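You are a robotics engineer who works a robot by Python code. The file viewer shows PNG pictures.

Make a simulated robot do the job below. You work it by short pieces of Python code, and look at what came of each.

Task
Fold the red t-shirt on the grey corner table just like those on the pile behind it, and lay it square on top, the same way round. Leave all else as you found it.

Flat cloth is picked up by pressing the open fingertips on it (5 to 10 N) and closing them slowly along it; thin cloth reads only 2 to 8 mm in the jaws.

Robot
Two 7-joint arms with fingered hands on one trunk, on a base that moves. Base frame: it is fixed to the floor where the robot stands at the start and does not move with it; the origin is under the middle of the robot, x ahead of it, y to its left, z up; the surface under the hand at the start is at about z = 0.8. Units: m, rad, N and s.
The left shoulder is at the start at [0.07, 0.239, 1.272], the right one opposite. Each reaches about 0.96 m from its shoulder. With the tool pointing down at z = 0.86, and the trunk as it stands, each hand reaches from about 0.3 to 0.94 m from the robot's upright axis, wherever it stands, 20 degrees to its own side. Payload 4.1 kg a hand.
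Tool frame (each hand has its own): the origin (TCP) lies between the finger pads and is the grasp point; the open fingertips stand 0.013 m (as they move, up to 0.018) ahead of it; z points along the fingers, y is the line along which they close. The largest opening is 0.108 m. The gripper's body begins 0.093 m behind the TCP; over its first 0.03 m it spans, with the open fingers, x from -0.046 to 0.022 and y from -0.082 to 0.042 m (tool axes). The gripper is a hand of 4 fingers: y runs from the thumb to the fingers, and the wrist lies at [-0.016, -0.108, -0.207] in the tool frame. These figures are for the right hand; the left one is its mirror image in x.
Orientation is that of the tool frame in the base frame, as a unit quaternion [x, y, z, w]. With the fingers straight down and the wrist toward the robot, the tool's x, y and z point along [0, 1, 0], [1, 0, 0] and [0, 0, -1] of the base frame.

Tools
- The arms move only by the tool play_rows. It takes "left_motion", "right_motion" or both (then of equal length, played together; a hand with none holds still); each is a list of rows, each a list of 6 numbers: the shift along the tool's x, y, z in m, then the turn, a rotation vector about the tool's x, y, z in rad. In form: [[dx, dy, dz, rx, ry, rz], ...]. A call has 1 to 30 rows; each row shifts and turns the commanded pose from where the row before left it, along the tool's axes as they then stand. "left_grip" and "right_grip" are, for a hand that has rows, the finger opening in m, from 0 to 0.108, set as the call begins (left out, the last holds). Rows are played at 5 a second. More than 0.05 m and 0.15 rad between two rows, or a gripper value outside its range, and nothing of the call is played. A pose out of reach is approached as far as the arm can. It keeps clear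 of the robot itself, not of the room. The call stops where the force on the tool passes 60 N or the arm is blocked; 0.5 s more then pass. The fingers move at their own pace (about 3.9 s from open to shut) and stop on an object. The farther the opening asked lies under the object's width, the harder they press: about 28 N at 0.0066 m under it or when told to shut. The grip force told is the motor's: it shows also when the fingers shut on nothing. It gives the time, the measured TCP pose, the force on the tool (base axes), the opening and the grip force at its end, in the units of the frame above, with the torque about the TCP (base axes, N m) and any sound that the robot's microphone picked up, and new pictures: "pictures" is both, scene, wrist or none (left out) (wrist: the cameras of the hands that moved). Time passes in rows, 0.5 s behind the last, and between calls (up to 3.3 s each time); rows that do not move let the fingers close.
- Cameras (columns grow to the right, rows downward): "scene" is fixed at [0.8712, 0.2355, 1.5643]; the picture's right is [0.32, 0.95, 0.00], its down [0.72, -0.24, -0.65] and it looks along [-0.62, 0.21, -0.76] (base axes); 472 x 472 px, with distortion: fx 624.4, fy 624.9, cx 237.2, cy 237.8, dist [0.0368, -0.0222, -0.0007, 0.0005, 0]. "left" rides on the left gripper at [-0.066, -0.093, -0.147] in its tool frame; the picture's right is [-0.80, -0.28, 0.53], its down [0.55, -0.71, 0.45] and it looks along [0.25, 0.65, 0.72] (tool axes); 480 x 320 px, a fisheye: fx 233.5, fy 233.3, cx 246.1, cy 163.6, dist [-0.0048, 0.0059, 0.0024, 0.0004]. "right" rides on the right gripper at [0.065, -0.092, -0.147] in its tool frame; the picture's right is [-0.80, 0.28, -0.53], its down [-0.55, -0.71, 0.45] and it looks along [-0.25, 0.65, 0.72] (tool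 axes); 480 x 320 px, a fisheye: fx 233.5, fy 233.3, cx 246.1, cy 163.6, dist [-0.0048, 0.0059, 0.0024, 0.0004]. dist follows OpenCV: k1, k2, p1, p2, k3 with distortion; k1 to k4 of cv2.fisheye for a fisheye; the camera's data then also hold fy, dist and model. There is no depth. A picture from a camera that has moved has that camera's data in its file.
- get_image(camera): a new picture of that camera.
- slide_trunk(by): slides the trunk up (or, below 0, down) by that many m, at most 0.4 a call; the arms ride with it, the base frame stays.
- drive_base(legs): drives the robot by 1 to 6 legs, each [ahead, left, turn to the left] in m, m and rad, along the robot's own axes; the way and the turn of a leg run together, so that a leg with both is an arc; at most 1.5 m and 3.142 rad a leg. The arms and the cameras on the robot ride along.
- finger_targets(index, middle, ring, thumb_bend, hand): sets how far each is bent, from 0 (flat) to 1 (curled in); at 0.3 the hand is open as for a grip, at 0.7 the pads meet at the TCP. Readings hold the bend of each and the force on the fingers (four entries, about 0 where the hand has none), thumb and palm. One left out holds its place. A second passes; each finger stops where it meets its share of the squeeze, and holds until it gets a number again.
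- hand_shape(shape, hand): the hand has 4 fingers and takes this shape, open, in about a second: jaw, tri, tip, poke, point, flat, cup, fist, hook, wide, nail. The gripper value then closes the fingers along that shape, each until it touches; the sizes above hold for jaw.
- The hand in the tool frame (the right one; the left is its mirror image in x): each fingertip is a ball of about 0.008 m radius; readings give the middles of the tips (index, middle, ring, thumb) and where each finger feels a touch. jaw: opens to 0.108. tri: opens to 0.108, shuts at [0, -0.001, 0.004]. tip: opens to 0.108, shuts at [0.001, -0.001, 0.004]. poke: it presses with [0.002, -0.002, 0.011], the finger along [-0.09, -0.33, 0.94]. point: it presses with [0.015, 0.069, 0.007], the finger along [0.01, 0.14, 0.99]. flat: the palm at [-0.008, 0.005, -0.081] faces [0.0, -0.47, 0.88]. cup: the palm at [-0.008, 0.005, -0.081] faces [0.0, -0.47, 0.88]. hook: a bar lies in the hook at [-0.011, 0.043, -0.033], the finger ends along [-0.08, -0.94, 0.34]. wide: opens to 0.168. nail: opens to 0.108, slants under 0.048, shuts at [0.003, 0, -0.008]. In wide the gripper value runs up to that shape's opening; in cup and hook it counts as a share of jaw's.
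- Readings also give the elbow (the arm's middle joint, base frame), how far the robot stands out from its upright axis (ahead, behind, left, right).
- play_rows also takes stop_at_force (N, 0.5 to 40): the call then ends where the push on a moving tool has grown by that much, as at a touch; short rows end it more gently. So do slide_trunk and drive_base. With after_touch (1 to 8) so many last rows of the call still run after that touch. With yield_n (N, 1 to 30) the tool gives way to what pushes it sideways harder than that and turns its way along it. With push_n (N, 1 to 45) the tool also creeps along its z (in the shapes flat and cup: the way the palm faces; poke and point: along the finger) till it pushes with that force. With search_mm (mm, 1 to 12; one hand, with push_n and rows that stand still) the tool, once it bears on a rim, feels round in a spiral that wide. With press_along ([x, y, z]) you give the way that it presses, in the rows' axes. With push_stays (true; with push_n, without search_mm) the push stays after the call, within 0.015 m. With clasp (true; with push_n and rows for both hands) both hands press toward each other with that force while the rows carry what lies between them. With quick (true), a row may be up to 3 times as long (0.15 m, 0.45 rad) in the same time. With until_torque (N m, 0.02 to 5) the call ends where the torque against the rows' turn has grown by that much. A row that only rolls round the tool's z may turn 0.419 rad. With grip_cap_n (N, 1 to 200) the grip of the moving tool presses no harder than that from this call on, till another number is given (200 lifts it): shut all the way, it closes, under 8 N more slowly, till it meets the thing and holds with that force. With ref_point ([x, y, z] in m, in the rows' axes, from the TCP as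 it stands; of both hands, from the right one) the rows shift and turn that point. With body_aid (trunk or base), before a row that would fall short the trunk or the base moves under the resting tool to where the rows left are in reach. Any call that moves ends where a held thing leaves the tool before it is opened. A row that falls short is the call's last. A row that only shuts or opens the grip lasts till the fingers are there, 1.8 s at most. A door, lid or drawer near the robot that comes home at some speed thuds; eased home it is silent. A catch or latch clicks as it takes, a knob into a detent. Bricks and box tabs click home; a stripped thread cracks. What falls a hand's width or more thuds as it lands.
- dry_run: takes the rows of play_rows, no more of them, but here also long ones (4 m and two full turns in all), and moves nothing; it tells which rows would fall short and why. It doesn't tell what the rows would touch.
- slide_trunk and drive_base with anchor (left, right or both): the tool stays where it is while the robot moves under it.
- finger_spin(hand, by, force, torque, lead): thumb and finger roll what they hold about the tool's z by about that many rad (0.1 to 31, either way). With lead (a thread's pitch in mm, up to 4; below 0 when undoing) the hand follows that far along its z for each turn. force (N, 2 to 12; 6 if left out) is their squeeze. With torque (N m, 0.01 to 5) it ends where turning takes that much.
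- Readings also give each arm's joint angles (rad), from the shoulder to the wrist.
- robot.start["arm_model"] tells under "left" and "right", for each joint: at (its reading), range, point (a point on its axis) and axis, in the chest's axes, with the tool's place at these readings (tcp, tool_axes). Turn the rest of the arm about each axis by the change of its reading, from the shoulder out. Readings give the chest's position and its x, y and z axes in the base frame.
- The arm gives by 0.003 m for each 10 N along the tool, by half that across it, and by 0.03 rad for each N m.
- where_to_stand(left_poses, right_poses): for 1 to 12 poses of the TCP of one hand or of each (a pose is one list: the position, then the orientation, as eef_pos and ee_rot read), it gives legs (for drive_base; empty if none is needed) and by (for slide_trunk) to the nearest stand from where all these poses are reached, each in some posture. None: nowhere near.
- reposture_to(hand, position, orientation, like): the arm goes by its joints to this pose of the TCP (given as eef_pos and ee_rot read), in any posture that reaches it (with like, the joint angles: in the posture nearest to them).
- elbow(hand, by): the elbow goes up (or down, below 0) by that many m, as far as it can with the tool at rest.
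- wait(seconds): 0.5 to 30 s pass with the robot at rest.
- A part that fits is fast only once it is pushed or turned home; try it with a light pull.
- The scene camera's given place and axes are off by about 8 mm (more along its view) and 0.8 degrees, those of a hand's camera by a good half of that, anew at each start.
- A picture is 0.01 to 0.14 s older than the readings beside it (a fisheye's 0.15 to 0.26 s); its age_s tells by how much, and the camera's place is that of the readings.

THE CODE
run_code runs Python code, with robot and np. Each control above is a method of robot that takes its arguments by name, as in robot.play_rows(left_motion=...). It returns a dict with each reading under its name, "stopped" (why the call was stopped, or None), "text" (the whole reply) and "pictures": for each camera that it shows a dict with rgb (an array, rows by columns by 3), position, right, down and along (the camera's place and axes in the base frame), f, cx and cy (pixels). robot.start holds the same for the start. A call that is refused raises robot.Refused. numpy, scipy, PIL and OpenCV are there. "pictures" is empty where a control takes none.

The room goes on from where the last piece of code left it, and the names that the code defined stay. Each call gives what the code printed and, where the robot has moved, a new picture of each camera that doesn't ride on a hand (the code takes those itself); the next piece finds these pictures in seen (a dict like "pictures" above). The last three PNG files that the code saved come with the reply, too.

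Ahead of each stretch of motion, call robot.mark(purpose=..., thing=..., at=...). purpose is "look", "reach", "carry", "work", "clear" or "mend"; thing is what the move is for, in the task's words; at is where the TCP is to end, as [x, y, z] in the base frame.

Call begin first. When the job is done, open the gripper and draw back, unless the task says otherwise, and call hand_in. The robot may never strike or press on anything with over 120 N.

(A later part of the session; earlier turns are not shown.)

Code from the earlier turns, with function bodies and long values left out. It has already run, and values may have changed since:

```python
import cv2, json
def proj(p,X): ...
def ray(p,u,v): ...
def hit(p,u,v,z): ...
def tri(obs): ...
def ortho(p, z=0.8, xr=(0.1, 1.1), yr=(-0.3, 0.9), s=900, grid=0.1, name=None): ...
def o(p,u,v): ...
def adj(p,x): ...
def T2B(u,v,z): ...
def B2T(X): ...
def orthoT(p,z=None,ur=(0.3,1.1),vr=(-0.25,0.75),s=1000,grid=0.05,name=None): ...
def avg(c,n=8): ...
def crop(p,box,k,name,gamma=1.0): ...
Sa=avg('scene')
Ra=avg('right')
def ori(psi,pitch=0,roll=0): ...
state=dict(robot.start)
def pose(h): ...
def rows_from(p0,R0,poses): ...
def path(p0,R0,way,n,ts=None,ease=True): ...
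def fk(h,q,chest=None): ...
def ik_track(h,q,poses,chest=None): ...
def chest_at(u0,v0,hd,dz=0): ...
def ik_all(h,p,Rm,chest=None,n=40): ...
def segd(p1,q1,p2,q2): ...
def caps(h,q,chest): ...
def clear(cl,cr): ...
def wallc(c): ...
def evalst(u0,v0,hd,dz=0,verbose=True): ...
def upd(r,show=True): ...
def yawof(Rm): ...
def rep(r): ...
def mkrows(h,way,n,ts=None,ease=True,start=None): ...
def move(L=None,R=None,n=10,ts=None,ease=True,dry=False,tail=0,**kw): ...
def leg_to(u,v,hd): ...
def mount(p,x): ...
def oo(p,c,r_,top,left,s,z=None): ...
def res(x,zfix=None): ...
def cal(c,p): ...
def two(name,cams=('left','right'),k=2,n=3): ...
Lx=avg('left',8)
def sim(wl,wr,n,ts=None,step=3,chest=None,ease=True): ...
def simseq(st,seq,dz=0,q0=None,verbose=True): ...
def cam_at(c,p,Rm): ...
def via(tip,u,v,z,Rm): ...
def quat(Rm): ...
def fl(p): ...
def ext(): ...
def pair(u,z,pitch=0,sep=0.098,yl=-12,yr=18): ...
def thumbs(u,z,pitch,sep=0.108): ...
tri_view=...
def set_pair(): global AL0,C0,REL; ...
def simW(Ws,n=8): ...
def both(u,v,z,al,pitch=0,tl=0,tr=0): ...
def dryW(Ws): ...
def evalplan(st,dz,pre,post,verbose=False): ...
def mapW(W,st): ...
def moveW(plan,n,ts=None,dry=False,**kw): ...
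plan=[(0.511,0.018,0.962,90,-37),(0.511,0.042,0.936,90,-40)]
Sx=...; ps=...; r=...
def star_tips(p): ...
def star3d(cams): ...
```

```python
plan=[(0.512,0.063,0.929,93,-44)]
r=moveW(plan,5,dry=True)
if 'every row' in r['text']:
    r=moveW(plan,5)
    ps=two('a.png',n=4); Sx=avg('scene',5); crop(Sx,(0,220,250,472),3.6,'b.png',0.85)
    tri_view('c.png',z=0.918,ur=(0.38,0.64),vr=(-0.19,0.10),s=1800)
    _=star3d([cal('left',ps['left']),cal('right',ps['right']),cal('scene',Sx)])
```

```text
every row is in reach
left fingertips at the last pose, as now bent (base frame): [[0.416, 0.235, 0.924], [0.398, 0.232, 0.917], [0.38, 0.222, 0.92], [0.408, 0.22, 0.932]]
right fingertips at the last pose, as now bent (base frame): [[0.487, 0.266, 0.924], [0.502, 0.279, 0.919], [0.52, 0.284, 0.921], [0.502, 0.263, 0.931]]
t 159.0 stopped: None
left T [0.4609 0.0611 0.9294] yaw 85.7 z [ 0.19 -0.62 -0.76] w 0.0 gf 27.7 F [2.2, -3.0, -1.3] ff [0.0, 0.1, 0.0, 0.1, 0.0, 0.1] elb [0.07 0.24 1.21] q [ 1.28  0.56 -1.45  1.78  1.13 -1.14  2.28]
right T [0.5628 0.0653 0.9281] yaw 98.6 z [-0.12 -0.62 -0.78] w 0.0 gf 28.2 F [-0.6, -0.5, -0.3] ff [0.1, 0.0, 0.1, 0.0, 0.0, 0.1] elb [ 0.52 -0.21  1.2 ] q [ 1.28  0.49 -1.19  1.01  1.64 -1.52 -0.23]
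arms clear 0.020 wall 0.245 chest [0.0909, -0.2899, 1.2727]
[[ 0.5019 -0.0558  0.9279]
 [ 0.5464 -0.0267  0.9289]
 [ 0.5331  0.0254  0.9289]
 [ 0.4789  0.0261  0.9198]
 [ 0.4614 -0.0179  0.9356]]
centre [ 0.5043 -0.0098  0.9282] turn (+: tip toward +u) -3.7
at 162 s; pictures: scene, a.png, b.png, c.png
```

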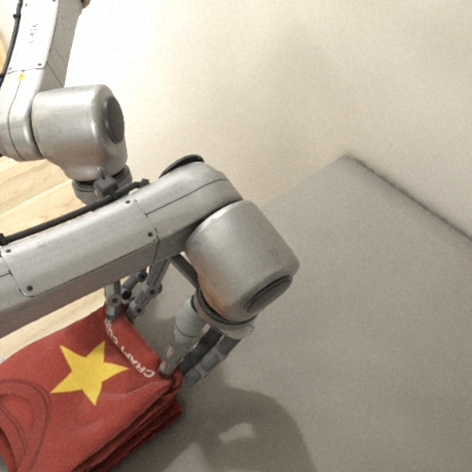

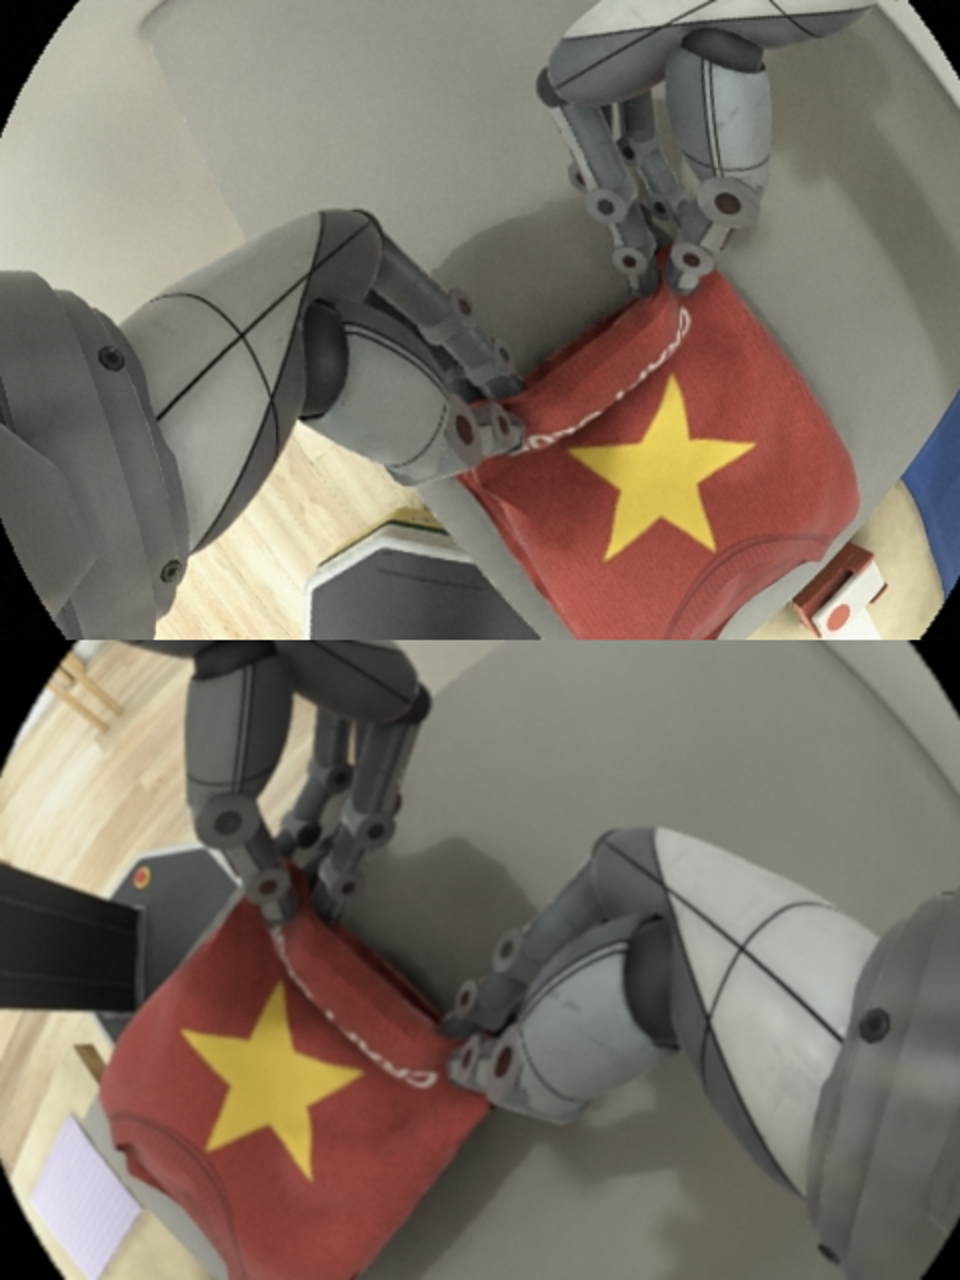

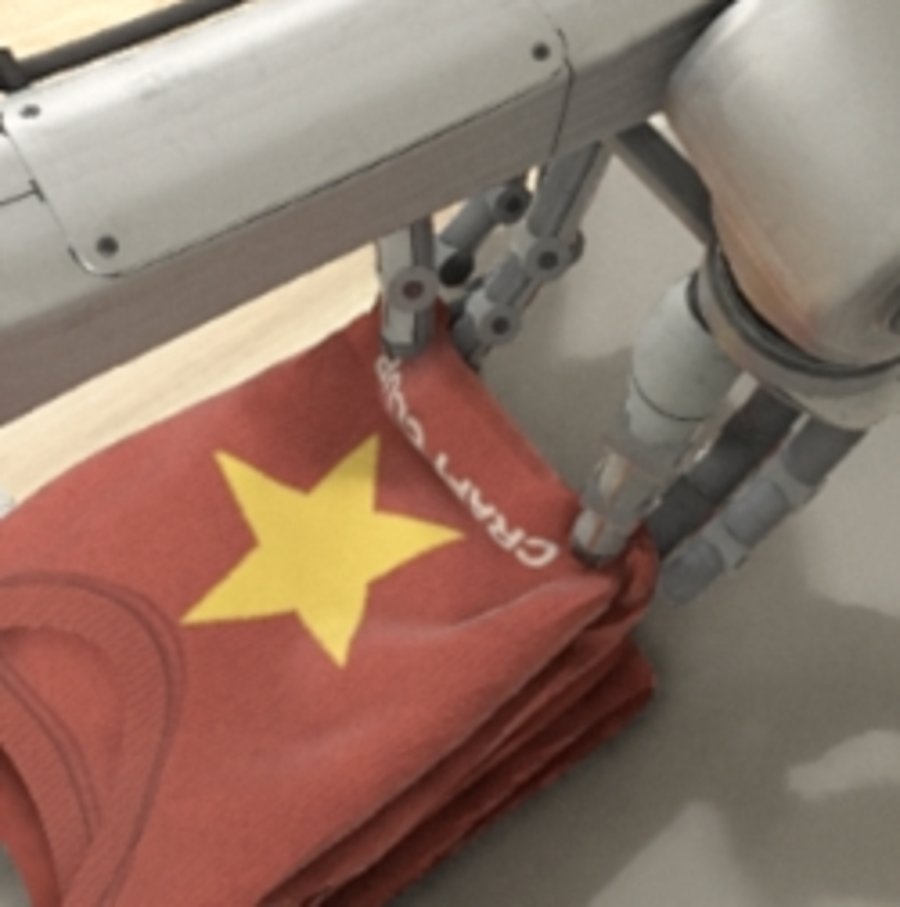

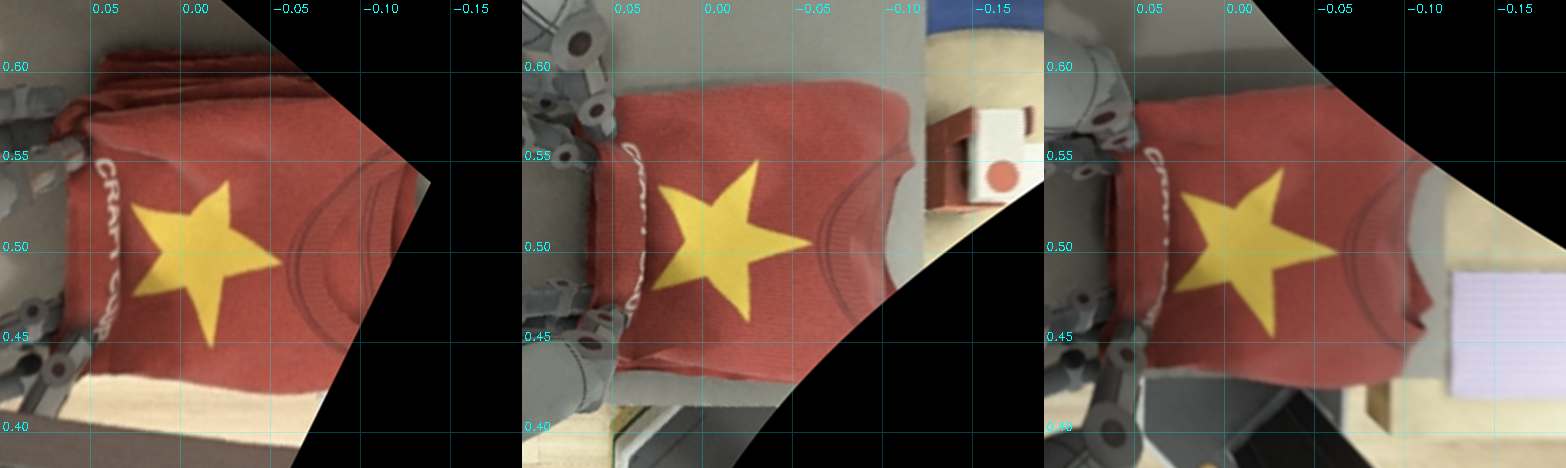

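```python
r=moveW([(0.5115,0.056,0.926,93,-45)],3)
robot.mark(purpose='clear',thing='red t-shirt',at=fl(T2B(0.511,0.09,0.985)))
plan=[(0.5115,0.057,0.927,93,-45),(0.5115,0.062,0.931,93,-45),(0.511,0.085,0.958,92,-42),(0.511,0.09,1.0,90,-36)]
r=moveW(plan,13,ts=[0.3,0.5,0.76,1],ease=False,left_grip=0.036,right_grip=0.036)
ps=two('a.png',n=4); Sx=avg('scene',6); crop(Sx,(0,250,230,472),4.2,'b.png',0.85)
tri_view('c.png',z=0.918,ur=(0.38,0.64),vr=(-0.19,0.10),s=1800)
_=star3d([cal('left',ps['left']),cal('right',ps['right']),cal('scene',Sx)])
```

```text
t 163.2 stopped: None
left T [0.4606 0.0532 0.926 ] yaw 86.0 z [ 0.18 -0.63 -0.75] w 0.0 gf 27.8 F [2.4, -4.0, 0.0] ff [0.1, 0.1, 0.0, 0.0, 0.0, 0.0] elb [0.07 0.24 1.2 ] q [ 1.27  0.55 -1.44  1.78  1.14 -1.14  2.28]
right T [0.5631 0.0587 0.9268] yaw 98.5 z [-0.12 -0.64 -0.76] w 0.0 gf 28.3 F [-1.7, 0.1, 0.3] ff [0.1, 0.0, 0.0, 0.0, 0.0, 0.0] elb [ 0.52 -0.21  1.2 ] q [ 1.27  0.5  -1.2   1.03  1.63 -1.53 -0.22]
arms clear 0.019 wall 0.247 chest [0.0908, -0.2899, 1.2727]
t 167.2 stopped: None
left T [0.4602 0.0906 0.9996] yaw 80.4 z [ 0.15 -0.52 -0.84] w 0.0367 gf 0.2 F [1.1, -1.5, -2.2] ff [0.0, 0.1, 0.1, 0.1, 0.0, 0.0] elb [0.07 0.25 1.27] q [ 1.42  0.62 -1.43  1.83  1.2  -1.26  2.22]
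right T [0.5626 0.09   0.9995] yaw 98.0 z [-0.15 -0.5  -0.85] w 0.0361 gf 0.0 F [1.6, 1.2, -0.2] ff [0.0, 0.0, 0.1, 0.1, 0.1, 0.0] elb [ 0.53 -0.23  1.24] q [ 1.33  0.58 -1.13  1.15  1.68 -1.48 -0.14]
arms clear 0.018 wall 0.236 chest [0.0908, -0.2894, 1.2724]
[[ 0.5022 -0.0559  0.9277]
 [ 0.547  -0.0269  0.9259]
 [ 0.5314  0.0261  0.9316]
 [ 0.4781  0.0279  0.9228]
 [ 0.4616 -0.0201  0.9341]]
centre [ 0.504  -0.0098  0.9284] turn (+: tip toward +u) -2.6
at 167 s; pictures: scene, a.png, b.png, c.png
```

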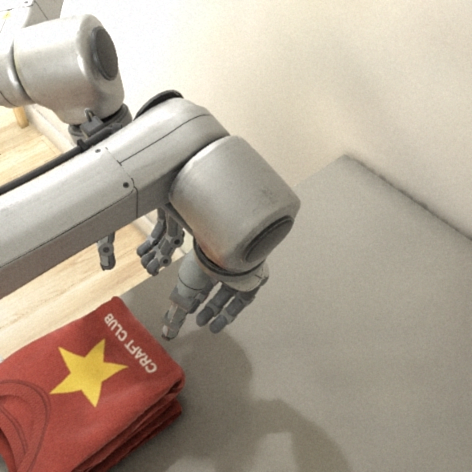

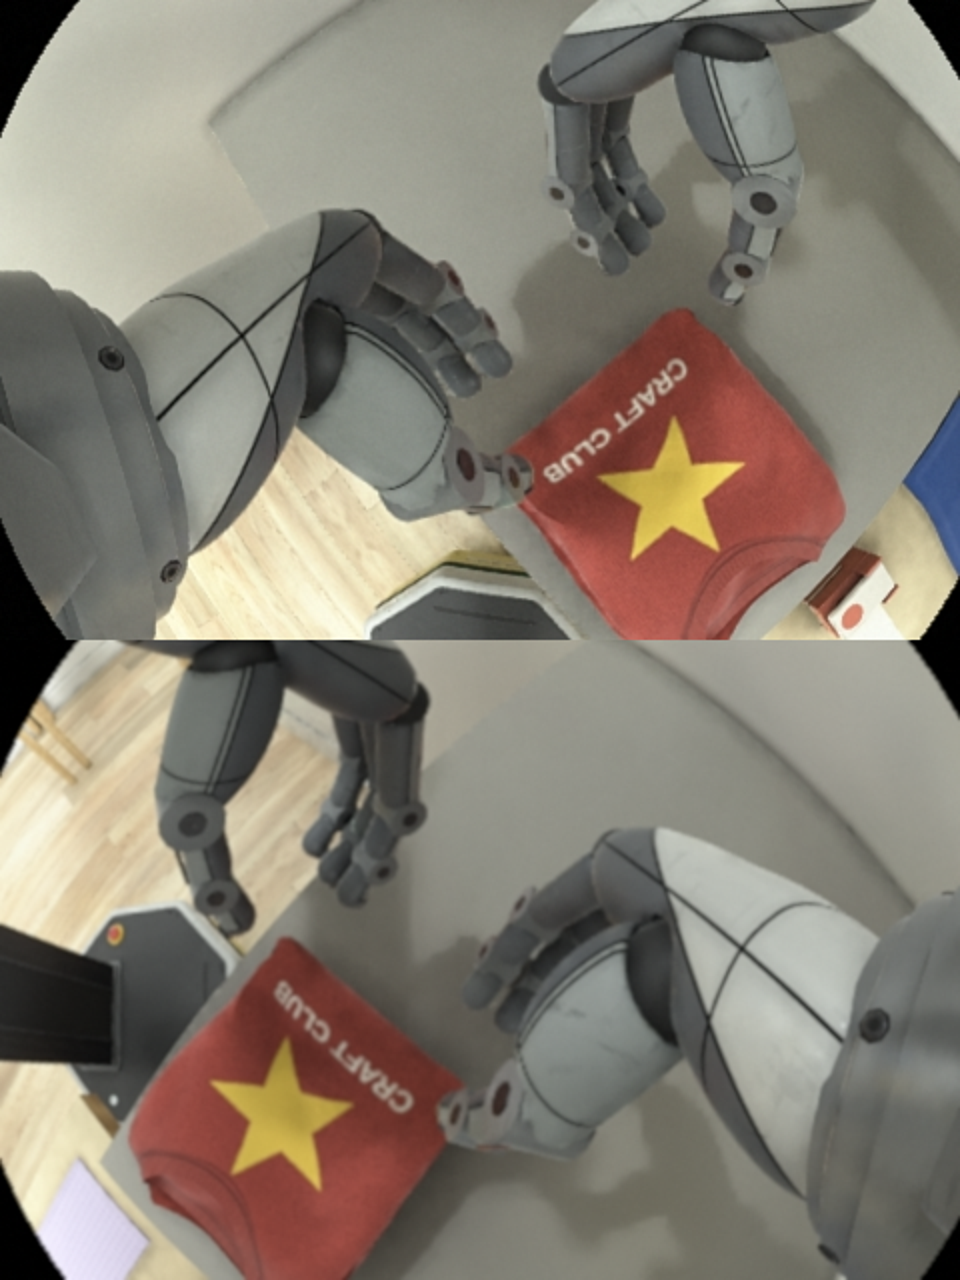

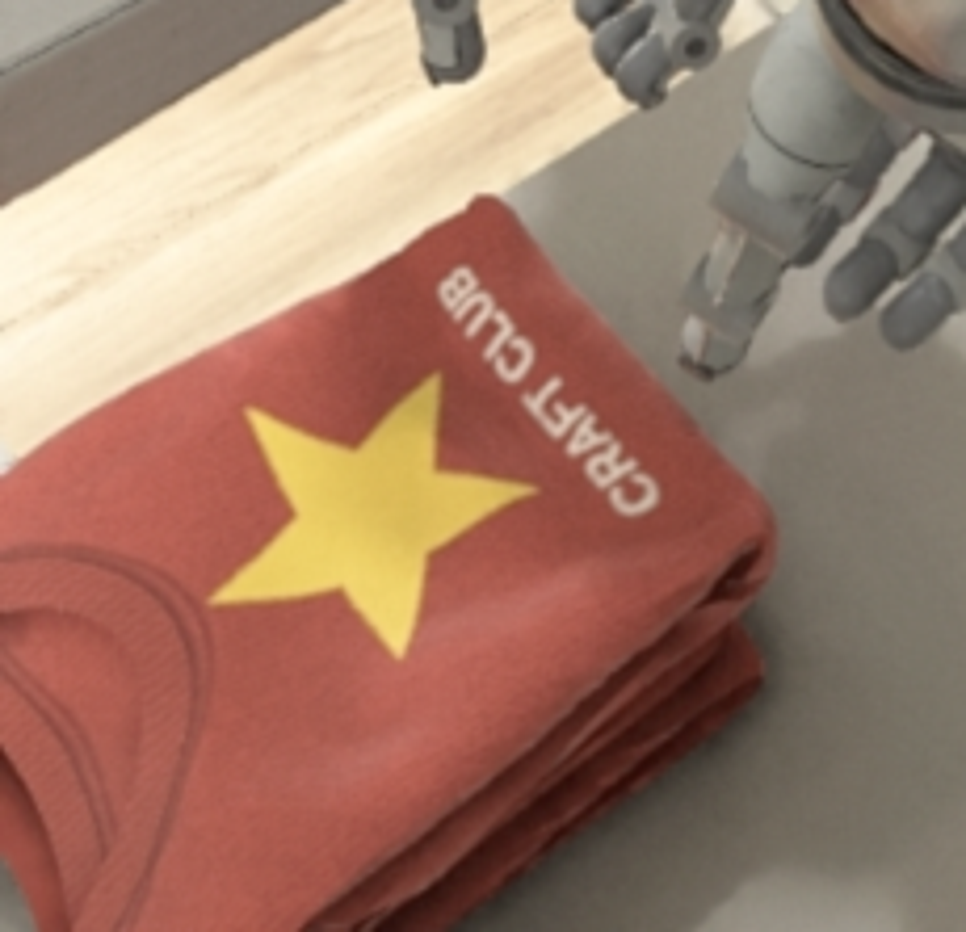

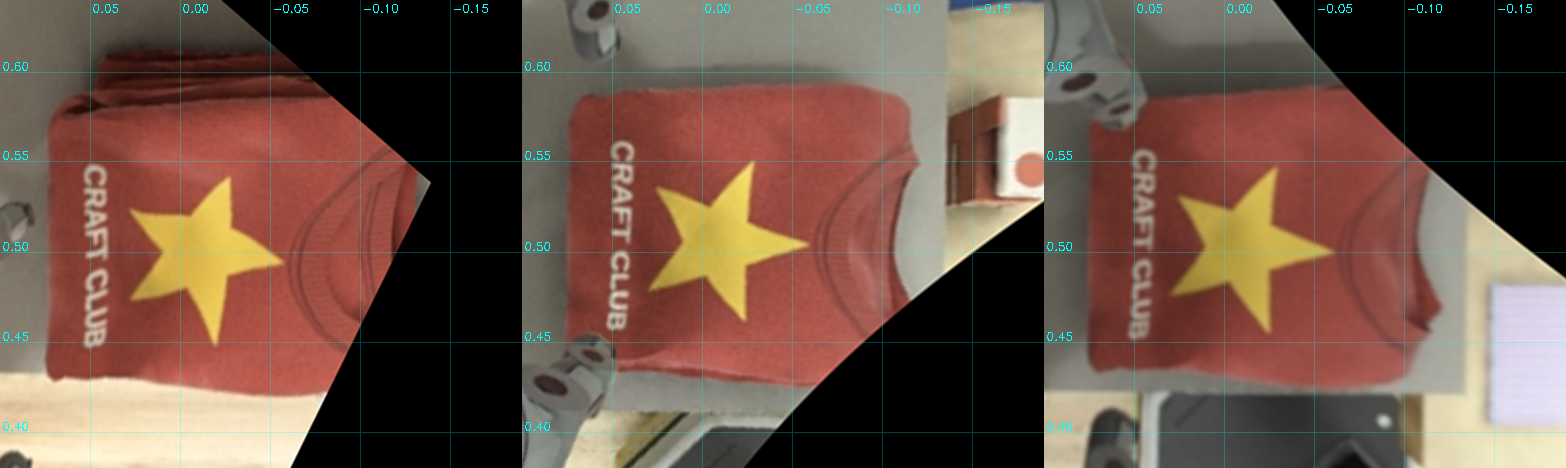

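```python
ps=two('a.png',n=10); Sx=avg('scene',10)
crop(ps['left'],(235,140,445,320),5,'a.png',0.75)
crop(ps['right'],(45,135,255,320),5,'b.png',0.7)
cams=[cal('left',ps['left']),cal('right',ps['right']),cal('scene',Sx)]
# plane sweep for the height of textured places
from scipy.ndimage import uniform_filter, gaussian_filter
zs=np.arange(0.895,0.945,0.002); best=[]
for z in zs:
    g=[orthoT(c,z=z,ur=(0.40,0.61),vr=(-0.15,0.09),s=1000,grid=0).astype(float)[...,1] for c in cams[:2]]
    g=[gaussian_filter(x,1.0)-gaussian_filter(x,5) for x in g]
    n_=uniform_filter(g[0]*g[1],21)/np.sqrt(uniform_filter(g[0]**2,21)*uniform_filter(g[1]**2,21)+1e-6); best.append(n_)
best=np.array(best); H=zs[best.argmax(0)]; Q=best.max(0)
for i in range(15,210,18): print('%.3f'%(0.61-i/1000),' '.join('%3d'%round((H[i,j]-0.897)*1000) if Q[i,j]>0.8 else '  .' for j in range(12,240,16)))
print('v    ',' '.join('%3d'%round(90-j) for j in range(12,240,16)))
```

```text
0.595   .   .   .   .   .   .   .   .   .   .   .   .   .   .   .
0.577   .   .   .   .   .   .   .   .   .   .   .   .   .   .   .
0.559  28  10  38  38  38  38  32  32   .   .   .   .   .   .   .
0.541  40   2  40  38  36  30  32  36   0  36  32   .   .   .   .
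0.523  10  40  38  38  34  30  28  26  26  36   .  22  14   .   .
0.505   .  38  38  34  32  28  26  30  34   .  40  16  30   8  -2
0.487  46  40  38  32  34  32  32  32  36  28  18  10  -2   .   .
0.469  46  38  38  32  34  34  36  32  -2  30   .   .   .   .   .
0.451   .   .   .   .   .   .   .   .   .   .   .   .   .   .   .
0.433   .   .   .   .   .   .   .   .   .   .   .   .   .   .   .
0.415   .   .   .   .   .   .   .   .   .   .   .   .   .   .   .
v      78  62  46  30  14  -2 -18 -34 -50 -66 -82 -98 -114 -130 -146
at 167 s; pictures: a.png, b.png
```

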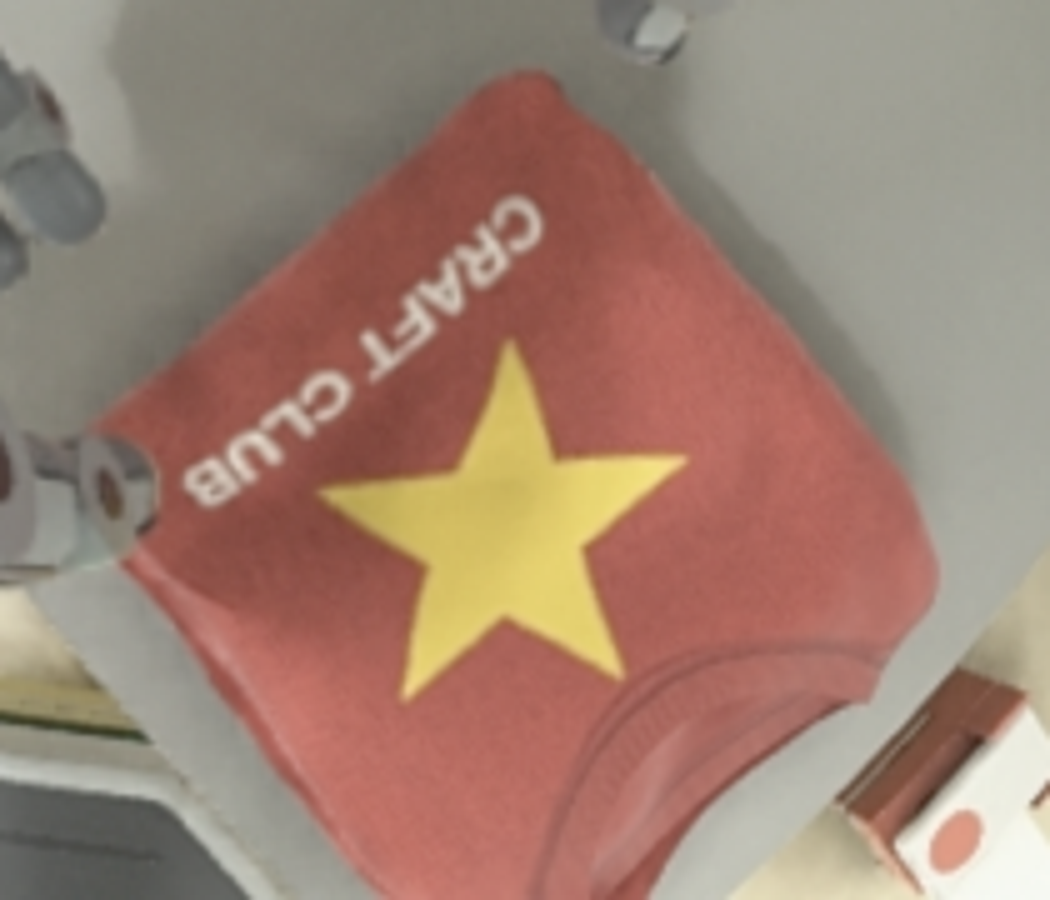

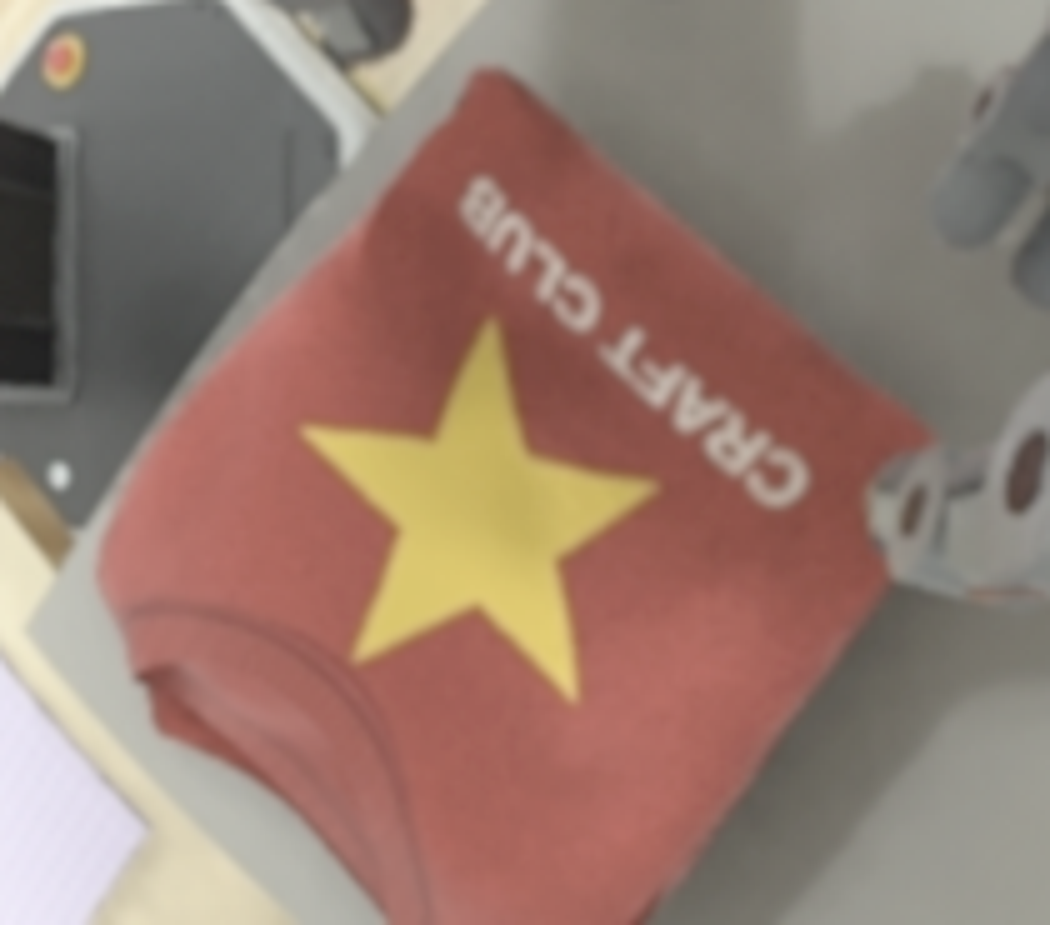

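```python
rep(state)
ps = two('a.png')
Sx = avg('scene',4)
from PIL import Image
im = Sx['rgb'] if isinstance(Sx,dict) else Sx
Image.fromarray(np.clip(im,0,255).astype(np.uint8)).resize((944,944),Image.LANCZOS).save('s.png')
```

```text
t 167.2 stopped: None
left T [0.4602 0.0906 0.9996] yaw 80.4 z [ 0.15 -0.52 -0.84] w 0.0367 gf 0.2 F [1.1, -1.5, -2.2] ff [0.0, 0.1, 0.1, 0.1, 0.0, 0.0] elb [0.07 0.25 1.27] q [ 1.42  0.62 -1.43  1.83  1.2  -1.26  2.22]
right T [0.5626 0.09   0.9995] yaw 98.0 z [-0.15 -0.5  -0.85] w 0.0361 gf 0.0 F [1.6, 1.2, -0.2] ff [0.0, 0.0, 0.1, 0.1, 0.1, 0.0] elb [ 0.53 -0.23  1.24] q [ 1.33  0.58 -1.13  1.15  1.68 -1.48 -0.14]
arms clear 0.018 wall 0.236 chest [0.0908, -0.2894, 1.2724]
at 167 s; pictures: a.png, s.png
```

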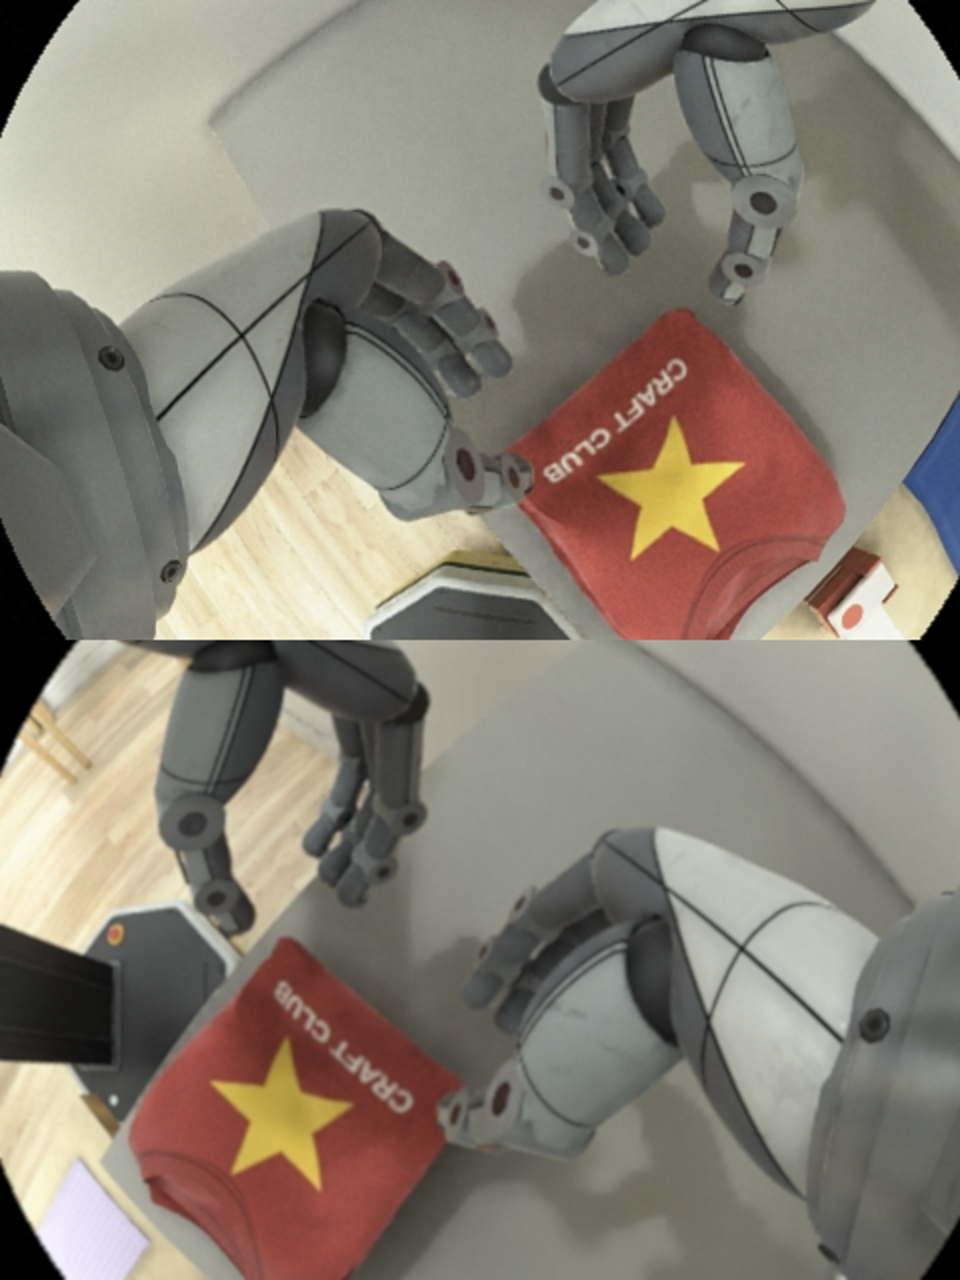

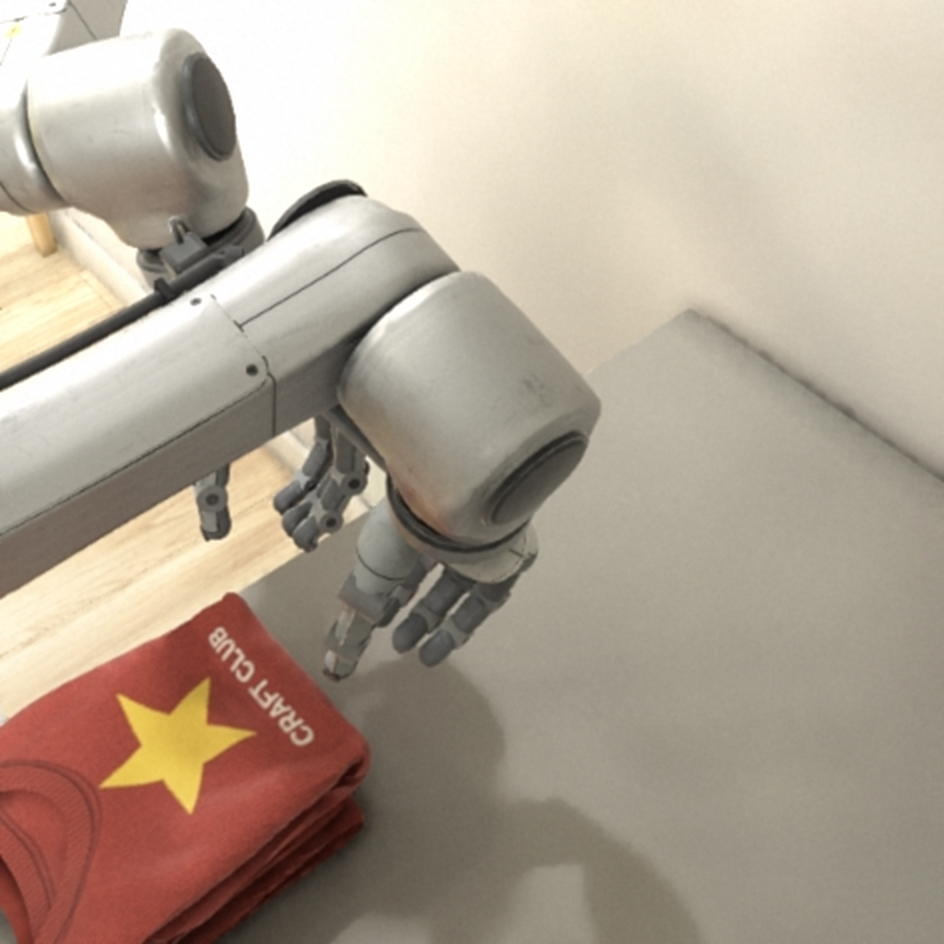

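```python
p0 = robot.start['pictures']['scene']
a = np.array(Image.fromarray(p0['rgb']).crop((0,270,220,472)).resize((880,808),Image.BICUBIC))
b = np.array(Image.fromarray(np.clip(Sx['rgb'],0,255).astype(np.uint8)).crop((0,270,220,472)).resize((880,808),Image.BICUBIC))
Image.fromarray(np.concatenate([a,b],1)).save('c.png')
tri_view('d.png',z=0.928,ur=(0.38,0.64),vr=(-0.18,0.12),s=2000)
print(star3d([cal('left',ps['left']),cal('right',ps['right']),cal('scene',Sx)]))
```

```text
[[ 0.5015 -0.0561  0.9271]
 [ 0.547  -0.0268  0.9258]
 [ 0.5314  0.0262  0.932 ]
 [ 0.4781  0.0281  0.9225]
 [ 0.4616 -0.0201  0.9341]]
centre [ 0.5039 -0.0097  0.9283] turn (+: tip toward +u) -2.8
[[ 0.50148174 -0.05608808  0.92714561]
 [ 0.54703552 -0.02681453  0.92583172]
 [ 0.5313916   0.02622219  0.93196914]
 [ 0.47808408  0.02806011  0.92252202]
 [ 0.4615896  -0.02009431  0.93405408]]
at 167 s; pictures: c.png, d.png
```

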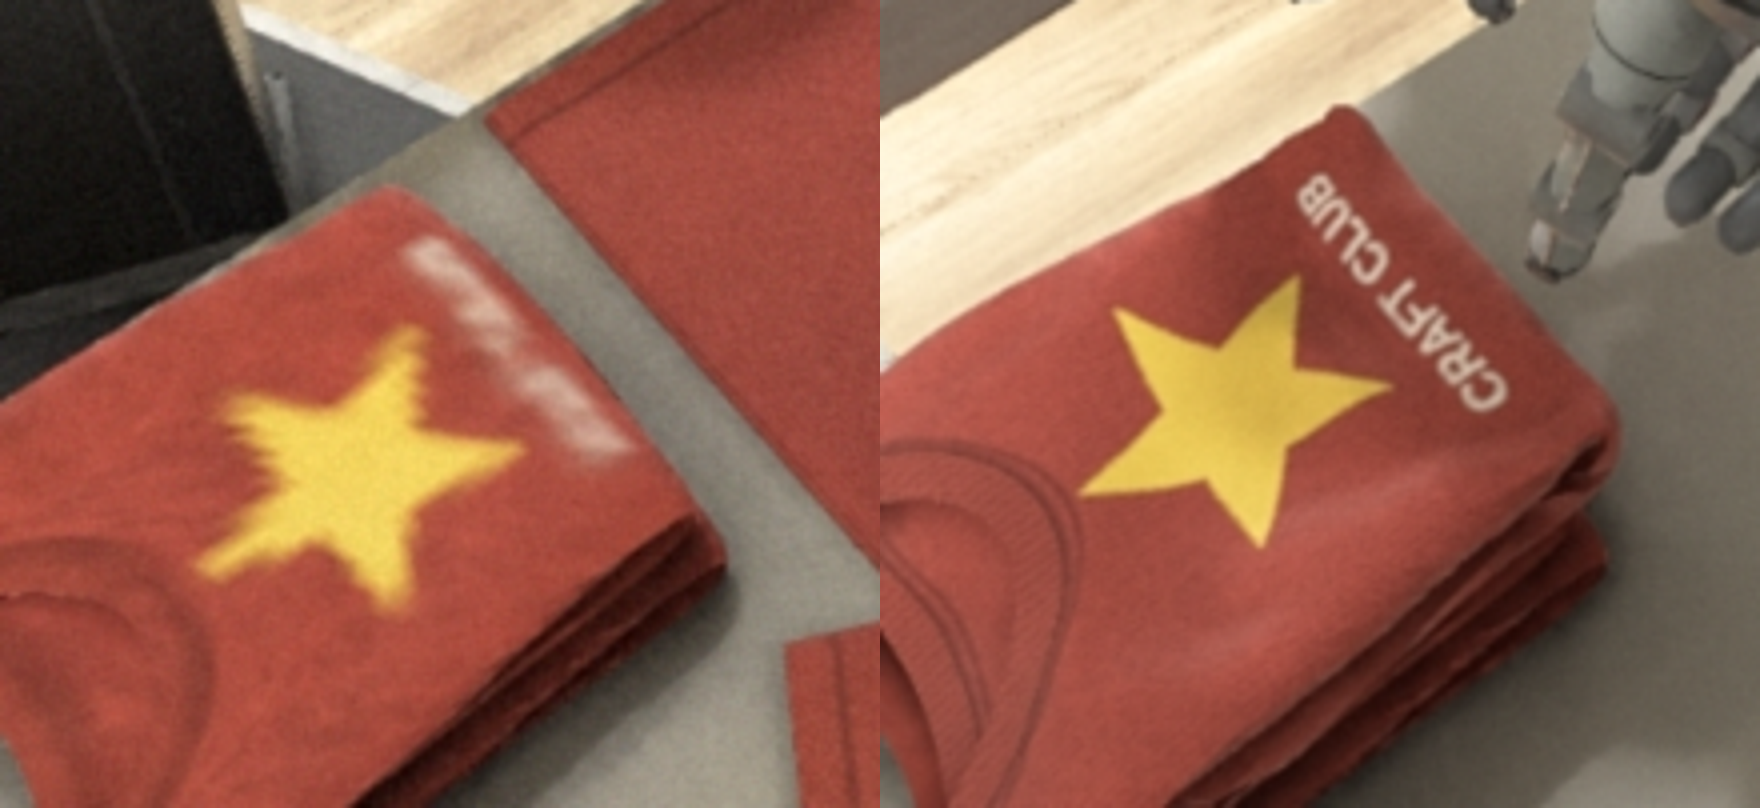

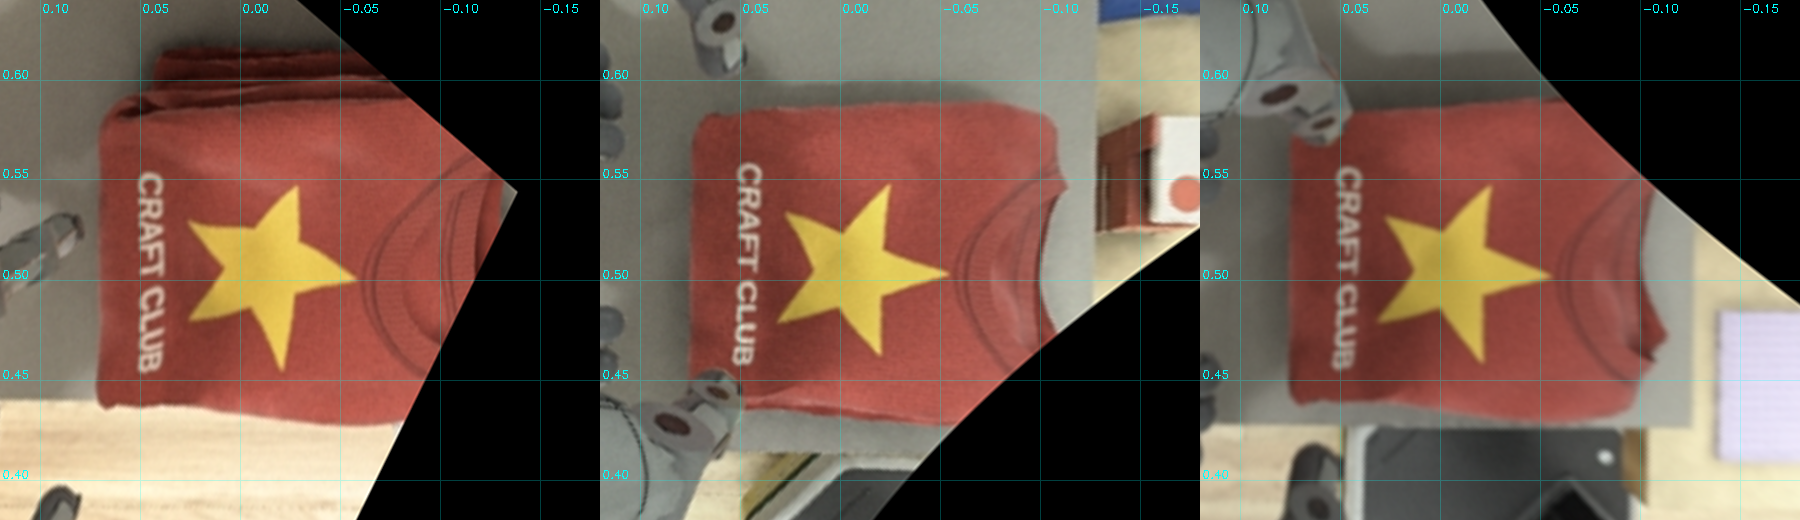

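```python
wl=[(T2B(0.39,0.115,1.055),ori(70,-28)),(T2B(0.27,0.14,1.09),ori(55,-15))]
wr=[(T2B(0.555,0.04,1.07),ori(88,-28)),(T2B(0.47,-0.09,1.12),ori(65,-12))]
sim(wl,wr,14,ts=[0.45,1.0],step=2)
r=move(L=wl,R=wr,n=14,ts=[0.45,1.0],dry=True)
```

```text
L [0.075 0.256 1.281] [ 1.5  0.6 -1.4  1.8  1.3 -1.3  2.1] 0.0 R [ 0.54 -0.24  1.25] [ 1.3  0.6 -1.1  1.2  1.6 -1.5 -0.1] 0.0 arms 0.015 wall 0.234
L [0.071 0.258 1.303] [ 1.5  0.7 -1.4  1.8  1.4 -1.4  2.1] 0.0 R [ 0.56 -0.27  1.26] [ 1.4  0.7 -1.2  1.4  1.6 -1.5  0.1] 0.0 arms 0.012 wall 0.232
L [0.065 0.26  1.325] [ 1.5  0.7 -1.4  1.9  1.5 -1.5  2. ] 0.0 R [ 0.57 -0.3   1.28] [ 1.4  0.8 -1.2  1.6  1.5 -1.5  0.3] 0.0 arms 0.016 wall 0.23
L [0.038 0.272 1.34 ] [ 1.6  0.8 -1.4  2.   1.4 -1.5  1.9] 0.0 R [ 0.58 -0.34  1.29] [ 1.4  0.9 -1.1  1.8  1.5 -1.4  0.5] 0.0 arms 0.048 wall 0.218
L [0.003 0.284 1.351] [ 1.6  0.9 -1.4  2.1  1.4 -1.5  1.9] 0.0 R [ 0.59 -0.4   1.3 ] [ 1.3  1.1 -1.1  2.1  1.4 -1.4  0.7] 0.0 arms 0.087 wall 0.206
L [-0.03   0.293  1.359] [ 1.6  1.  -1.4  2.3  1.3 -1.5  1.9] 0.0 R [ 0.59 -0.44  1.31] [ 1.3  1.2 -1.1  2.3  1.3 -1.4  1. ] 0.0 arms 0.124 wall 0.197
L [-0.056  0.297  1.362] [ 1.6  1.  -1.4  2.4  1.3 -1.5  1.9] 0.0 R [ 0.58 -0.47  1.31] [ 1.2  1.3 -1.   2.4  1.3 -1.4  1.1] 0.0 arms 0.152 wall 0.193
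every row is in reach
left fingertips at the last pose, as now bent (base frame): [[0.213, 0.25, 1.08], [0.195, 0.255, 1.08], [0.177, 0.26, 1.084], [0.191, 0.203, 1.095]]
right fingertips at the last pose, as now bent (base frame): [[0.461, 0.116, 1.111], [0.48, 0.114, 1.111], [0.498, 0.115, 1.114], [0.469, 0.064, 1.123]]
at 167 s; pictures: scene
```

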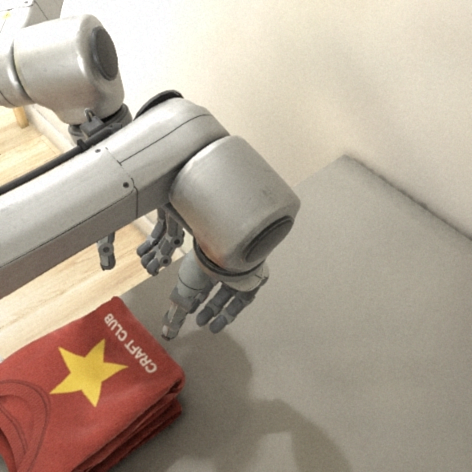

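```python
wl=[(T2B(0.37,0.125,1.04),ori(72,-28)),(T2B(0.29,0.15,1.07),ori(60,-15))]
wr=[(T2B(0.565,0.03,1.06),ori(95,-28)),(T2B(0.49,-0.10,1.10),ori(78,-12))]
sim(wl,wr,14,ts=[0.5,1.0],step=1)
r=move(L=wl,R=wr,n=14,ts=[0.5,1.0],dry=True)
```

```text
L [0.074 0.256 1.27 ] [ 1.4  0.6 -1.4  1.8  1.2 -1.3  2.2] 0.0 R [ 0.54 -0.23  1.24] [ 1.3  0.6 -1.1  1.1  1.7 -1.5 -0.1] 0.0 arms 0.022 wall 0.234
L [0.069 0.259 1.278] [ 1.4  0.6 -1.4  1.8  1.3 -1.3  2.2] 0.0 R [ 0.54 -0.24  1.25] [ 1.3  0.6 -1.1  1.2  1.6 -1.5 -0.1] 0.0 arms 0.027 wall 0.231
L [0.065 0.262 1.286] [ 1.5  0.7 -1.4  1.9  1.3 -1.3  2.1] 0.0 R [ 0.55 -0.25  1.25] [ 1.3  0.6 -1.1  1.3  1.6 -1.5 -0.1] 0.0 arms 0.032 wall 0.228
L [0.06  0.265 1.295] [ 1.5  0.7 -1.4  1.9  1.3 -1.3  2.1] 0.0 R [ 0.55 -0.26  1.26] [ 1.4  0.7 -1.1  1.3  1.6 -1.5 -0. ] 0.0 arms 0.038 wall 0.225
L [0.054 0.267 1.304] [ 1.5  0.7 -1.4  1.9  1.4 -1.4  2.1] 0.0 R [ 0.56 -0.28  1.26] [ 1.4  0.7 -1.2  1.4  1.6 -1.5  0. ] 0.0 arms 0.045 wall 0.223
L [0.049 0.269 1.313] [ 1.5  0.7 -1.4  1.9  1.4 -1.4  2. ] 0.0 R [ 0.57 -0.29  1.27] [ 1.4  0.8 -1.2  1.5  1.5 -1.5  0.1] 0.0 arms 0.053 wall 0.221
L [0.044 0.271 1.322] [ 1.5  0.8 -1.4  1.9  1.5 -1.5  2. ] 0.0 R [ 0.57 -0.31  1.28] [ 1.4  0.8 -1.2  1.6  1.5 -1.5  0.2] 0.0 arms 0.061 wall 0.219
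L [0.03  0.277 1.328] [ 1.5  0.8 -1.4  2.   1.4 -1.5  2. ] 0.0 R [ 0.58 -0.34  1.28] [ 1.3  0.9 -1.1  1.8  1.5 -1.4  0.3] 0.0 arms 0.081 wall 0.213
L [0.016 0.282 1.334] [ 1.5  0.8 -1.4  2.1  1.4 -1.5  2. ] 0.0 R [ 0.58 -0.37  1.28] [ 1.3  1.  -1.1  1.9  1.5 -1.4  0.4] 0.0 arms 0.102 wall 0.208
L [0.003 0.286 1.339] [ 1.5  0.9 -1.5  2.1  1.3 -1.5  2. ] 0.0 R [ 0.59 -0.4   1.29] [ 1.3  1.1 -1.1  2.   1.4 -1.4  0.5] 0.0 arms 0.122 wall 0.204
L [-0.01   0.29   1.343] [ 1.5  0.9 -1.5  2.2  1.3 -1.5  2. ] 0.0 R [ 0.59 -0.43  1.29] [ 1.2  1.1 -1.1  2.1  1.4 -1.3  0.6] 0.0 arms 0.142 wall 0.2
L [-0.021  0.292  1.346] [ 1.5  0.9 -1.5  2.2  1.3 -1.5  2. ] 0.0 R [ 0.58 -0.46  1.29] [ 1.2  1.2 -1.   2.2  1.4 -1.3  0.7] 0.0 arms 0.161 wall 0.198
L [-0.03   0.294  1.349] [ 1.5  1.  -1.5  2.3  1.2 -1.5  2. ] 0.0 R [ 0.58 -0.48  1.3 ] [ 1.2  1.3 -1.   2.3  1.4 -1.3  0.7] 0.0 arms 0.176 wall 0.196
L [-0.037  0.295  1.35 ] [ 1.5  1.  -1.5  2.3  1.2 -1.5  1.9] 0.0 R [ 0.58 -0.5   1.3 ] [ 1.2  1.3 -1.   2.4  1.3 -1.3  0.8] 0.0 arms 0.184 wall 0.195
every row is in reach
left fingertips at the last pose, as now bent (base frame): [[0.226, 0.268, 1.06], [0.207, 0.271, 1.06], [0.189, 0.274, 1.064], [0.208, 0.219, 1.075]]
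right fingertips at the last pose, as now bent (base frame): [[0.478, 0.112, 1.091], [0.496, 0.114, 1.091], [0.514, 0.119, 1.095], [0.497, 0.063, 1.103]]
at 167 s; pictures: scene
```

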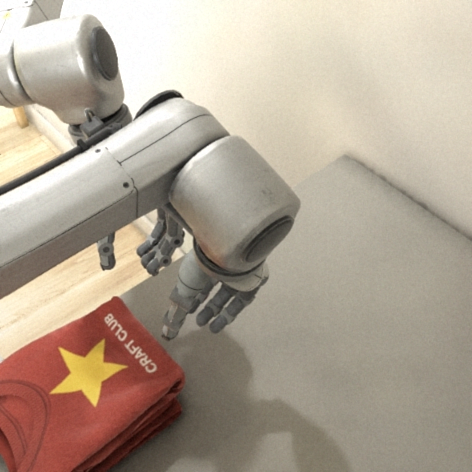

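```python
P=robot.start['pictures']; print(P.keys())
ims=[]
for c in ('left','right'):
    if c in P:
        p=P[c]; im=p['rgb'].copy()
        try:
            pc=cal(c,p)
            for z,col in ((0.8,(0,255,0)),(1.0,(0,255,255)),(1.25,(255,0,255))):
                uv=proj(pc,T2B(0.58,-0.5,z)[None])[0]; print(c,z,uv)
                cv2.circle(im,(int(uv[0]),int(uv[1])),4,col,1)
        except Exception as e: print(e)
        ims.append(im)
if ims: Image.fromarray(np.concatenate(ims,0)).resize((960,640*len(ims)),Image.BICUBIC).save('e.png')
import glob,os
print(sorted(glob.glob('*.png'),key=os.path.getmtime))
```

```text
dict_keys(['scene', 'right', 'left'])
left 0.8 [469.86918928   9.98213756]
left 1.0 [468.35923632 -53.17676079]
left 1.25 [ 451.88881075 -152.29247824]
right 0.8 [302.79759034 238.06901599]
right 1.0 [373.40946872 211.49861871]
right 1.25 [492.02292019 150.2412609 ]
['scene0.png', 'left0.png', 'right0.png', 'o_scene.png', 'o_left.png', 'o_right.png', 'c_scene.png', 'c_left.png', 'c_right.png', 't_s.png', 't_l.png', 't_r.png', 'b.png', 'a.png', 's.png', 'c.png', 'd.png', 'e.png']
at 167 s; pictures: e.png
```

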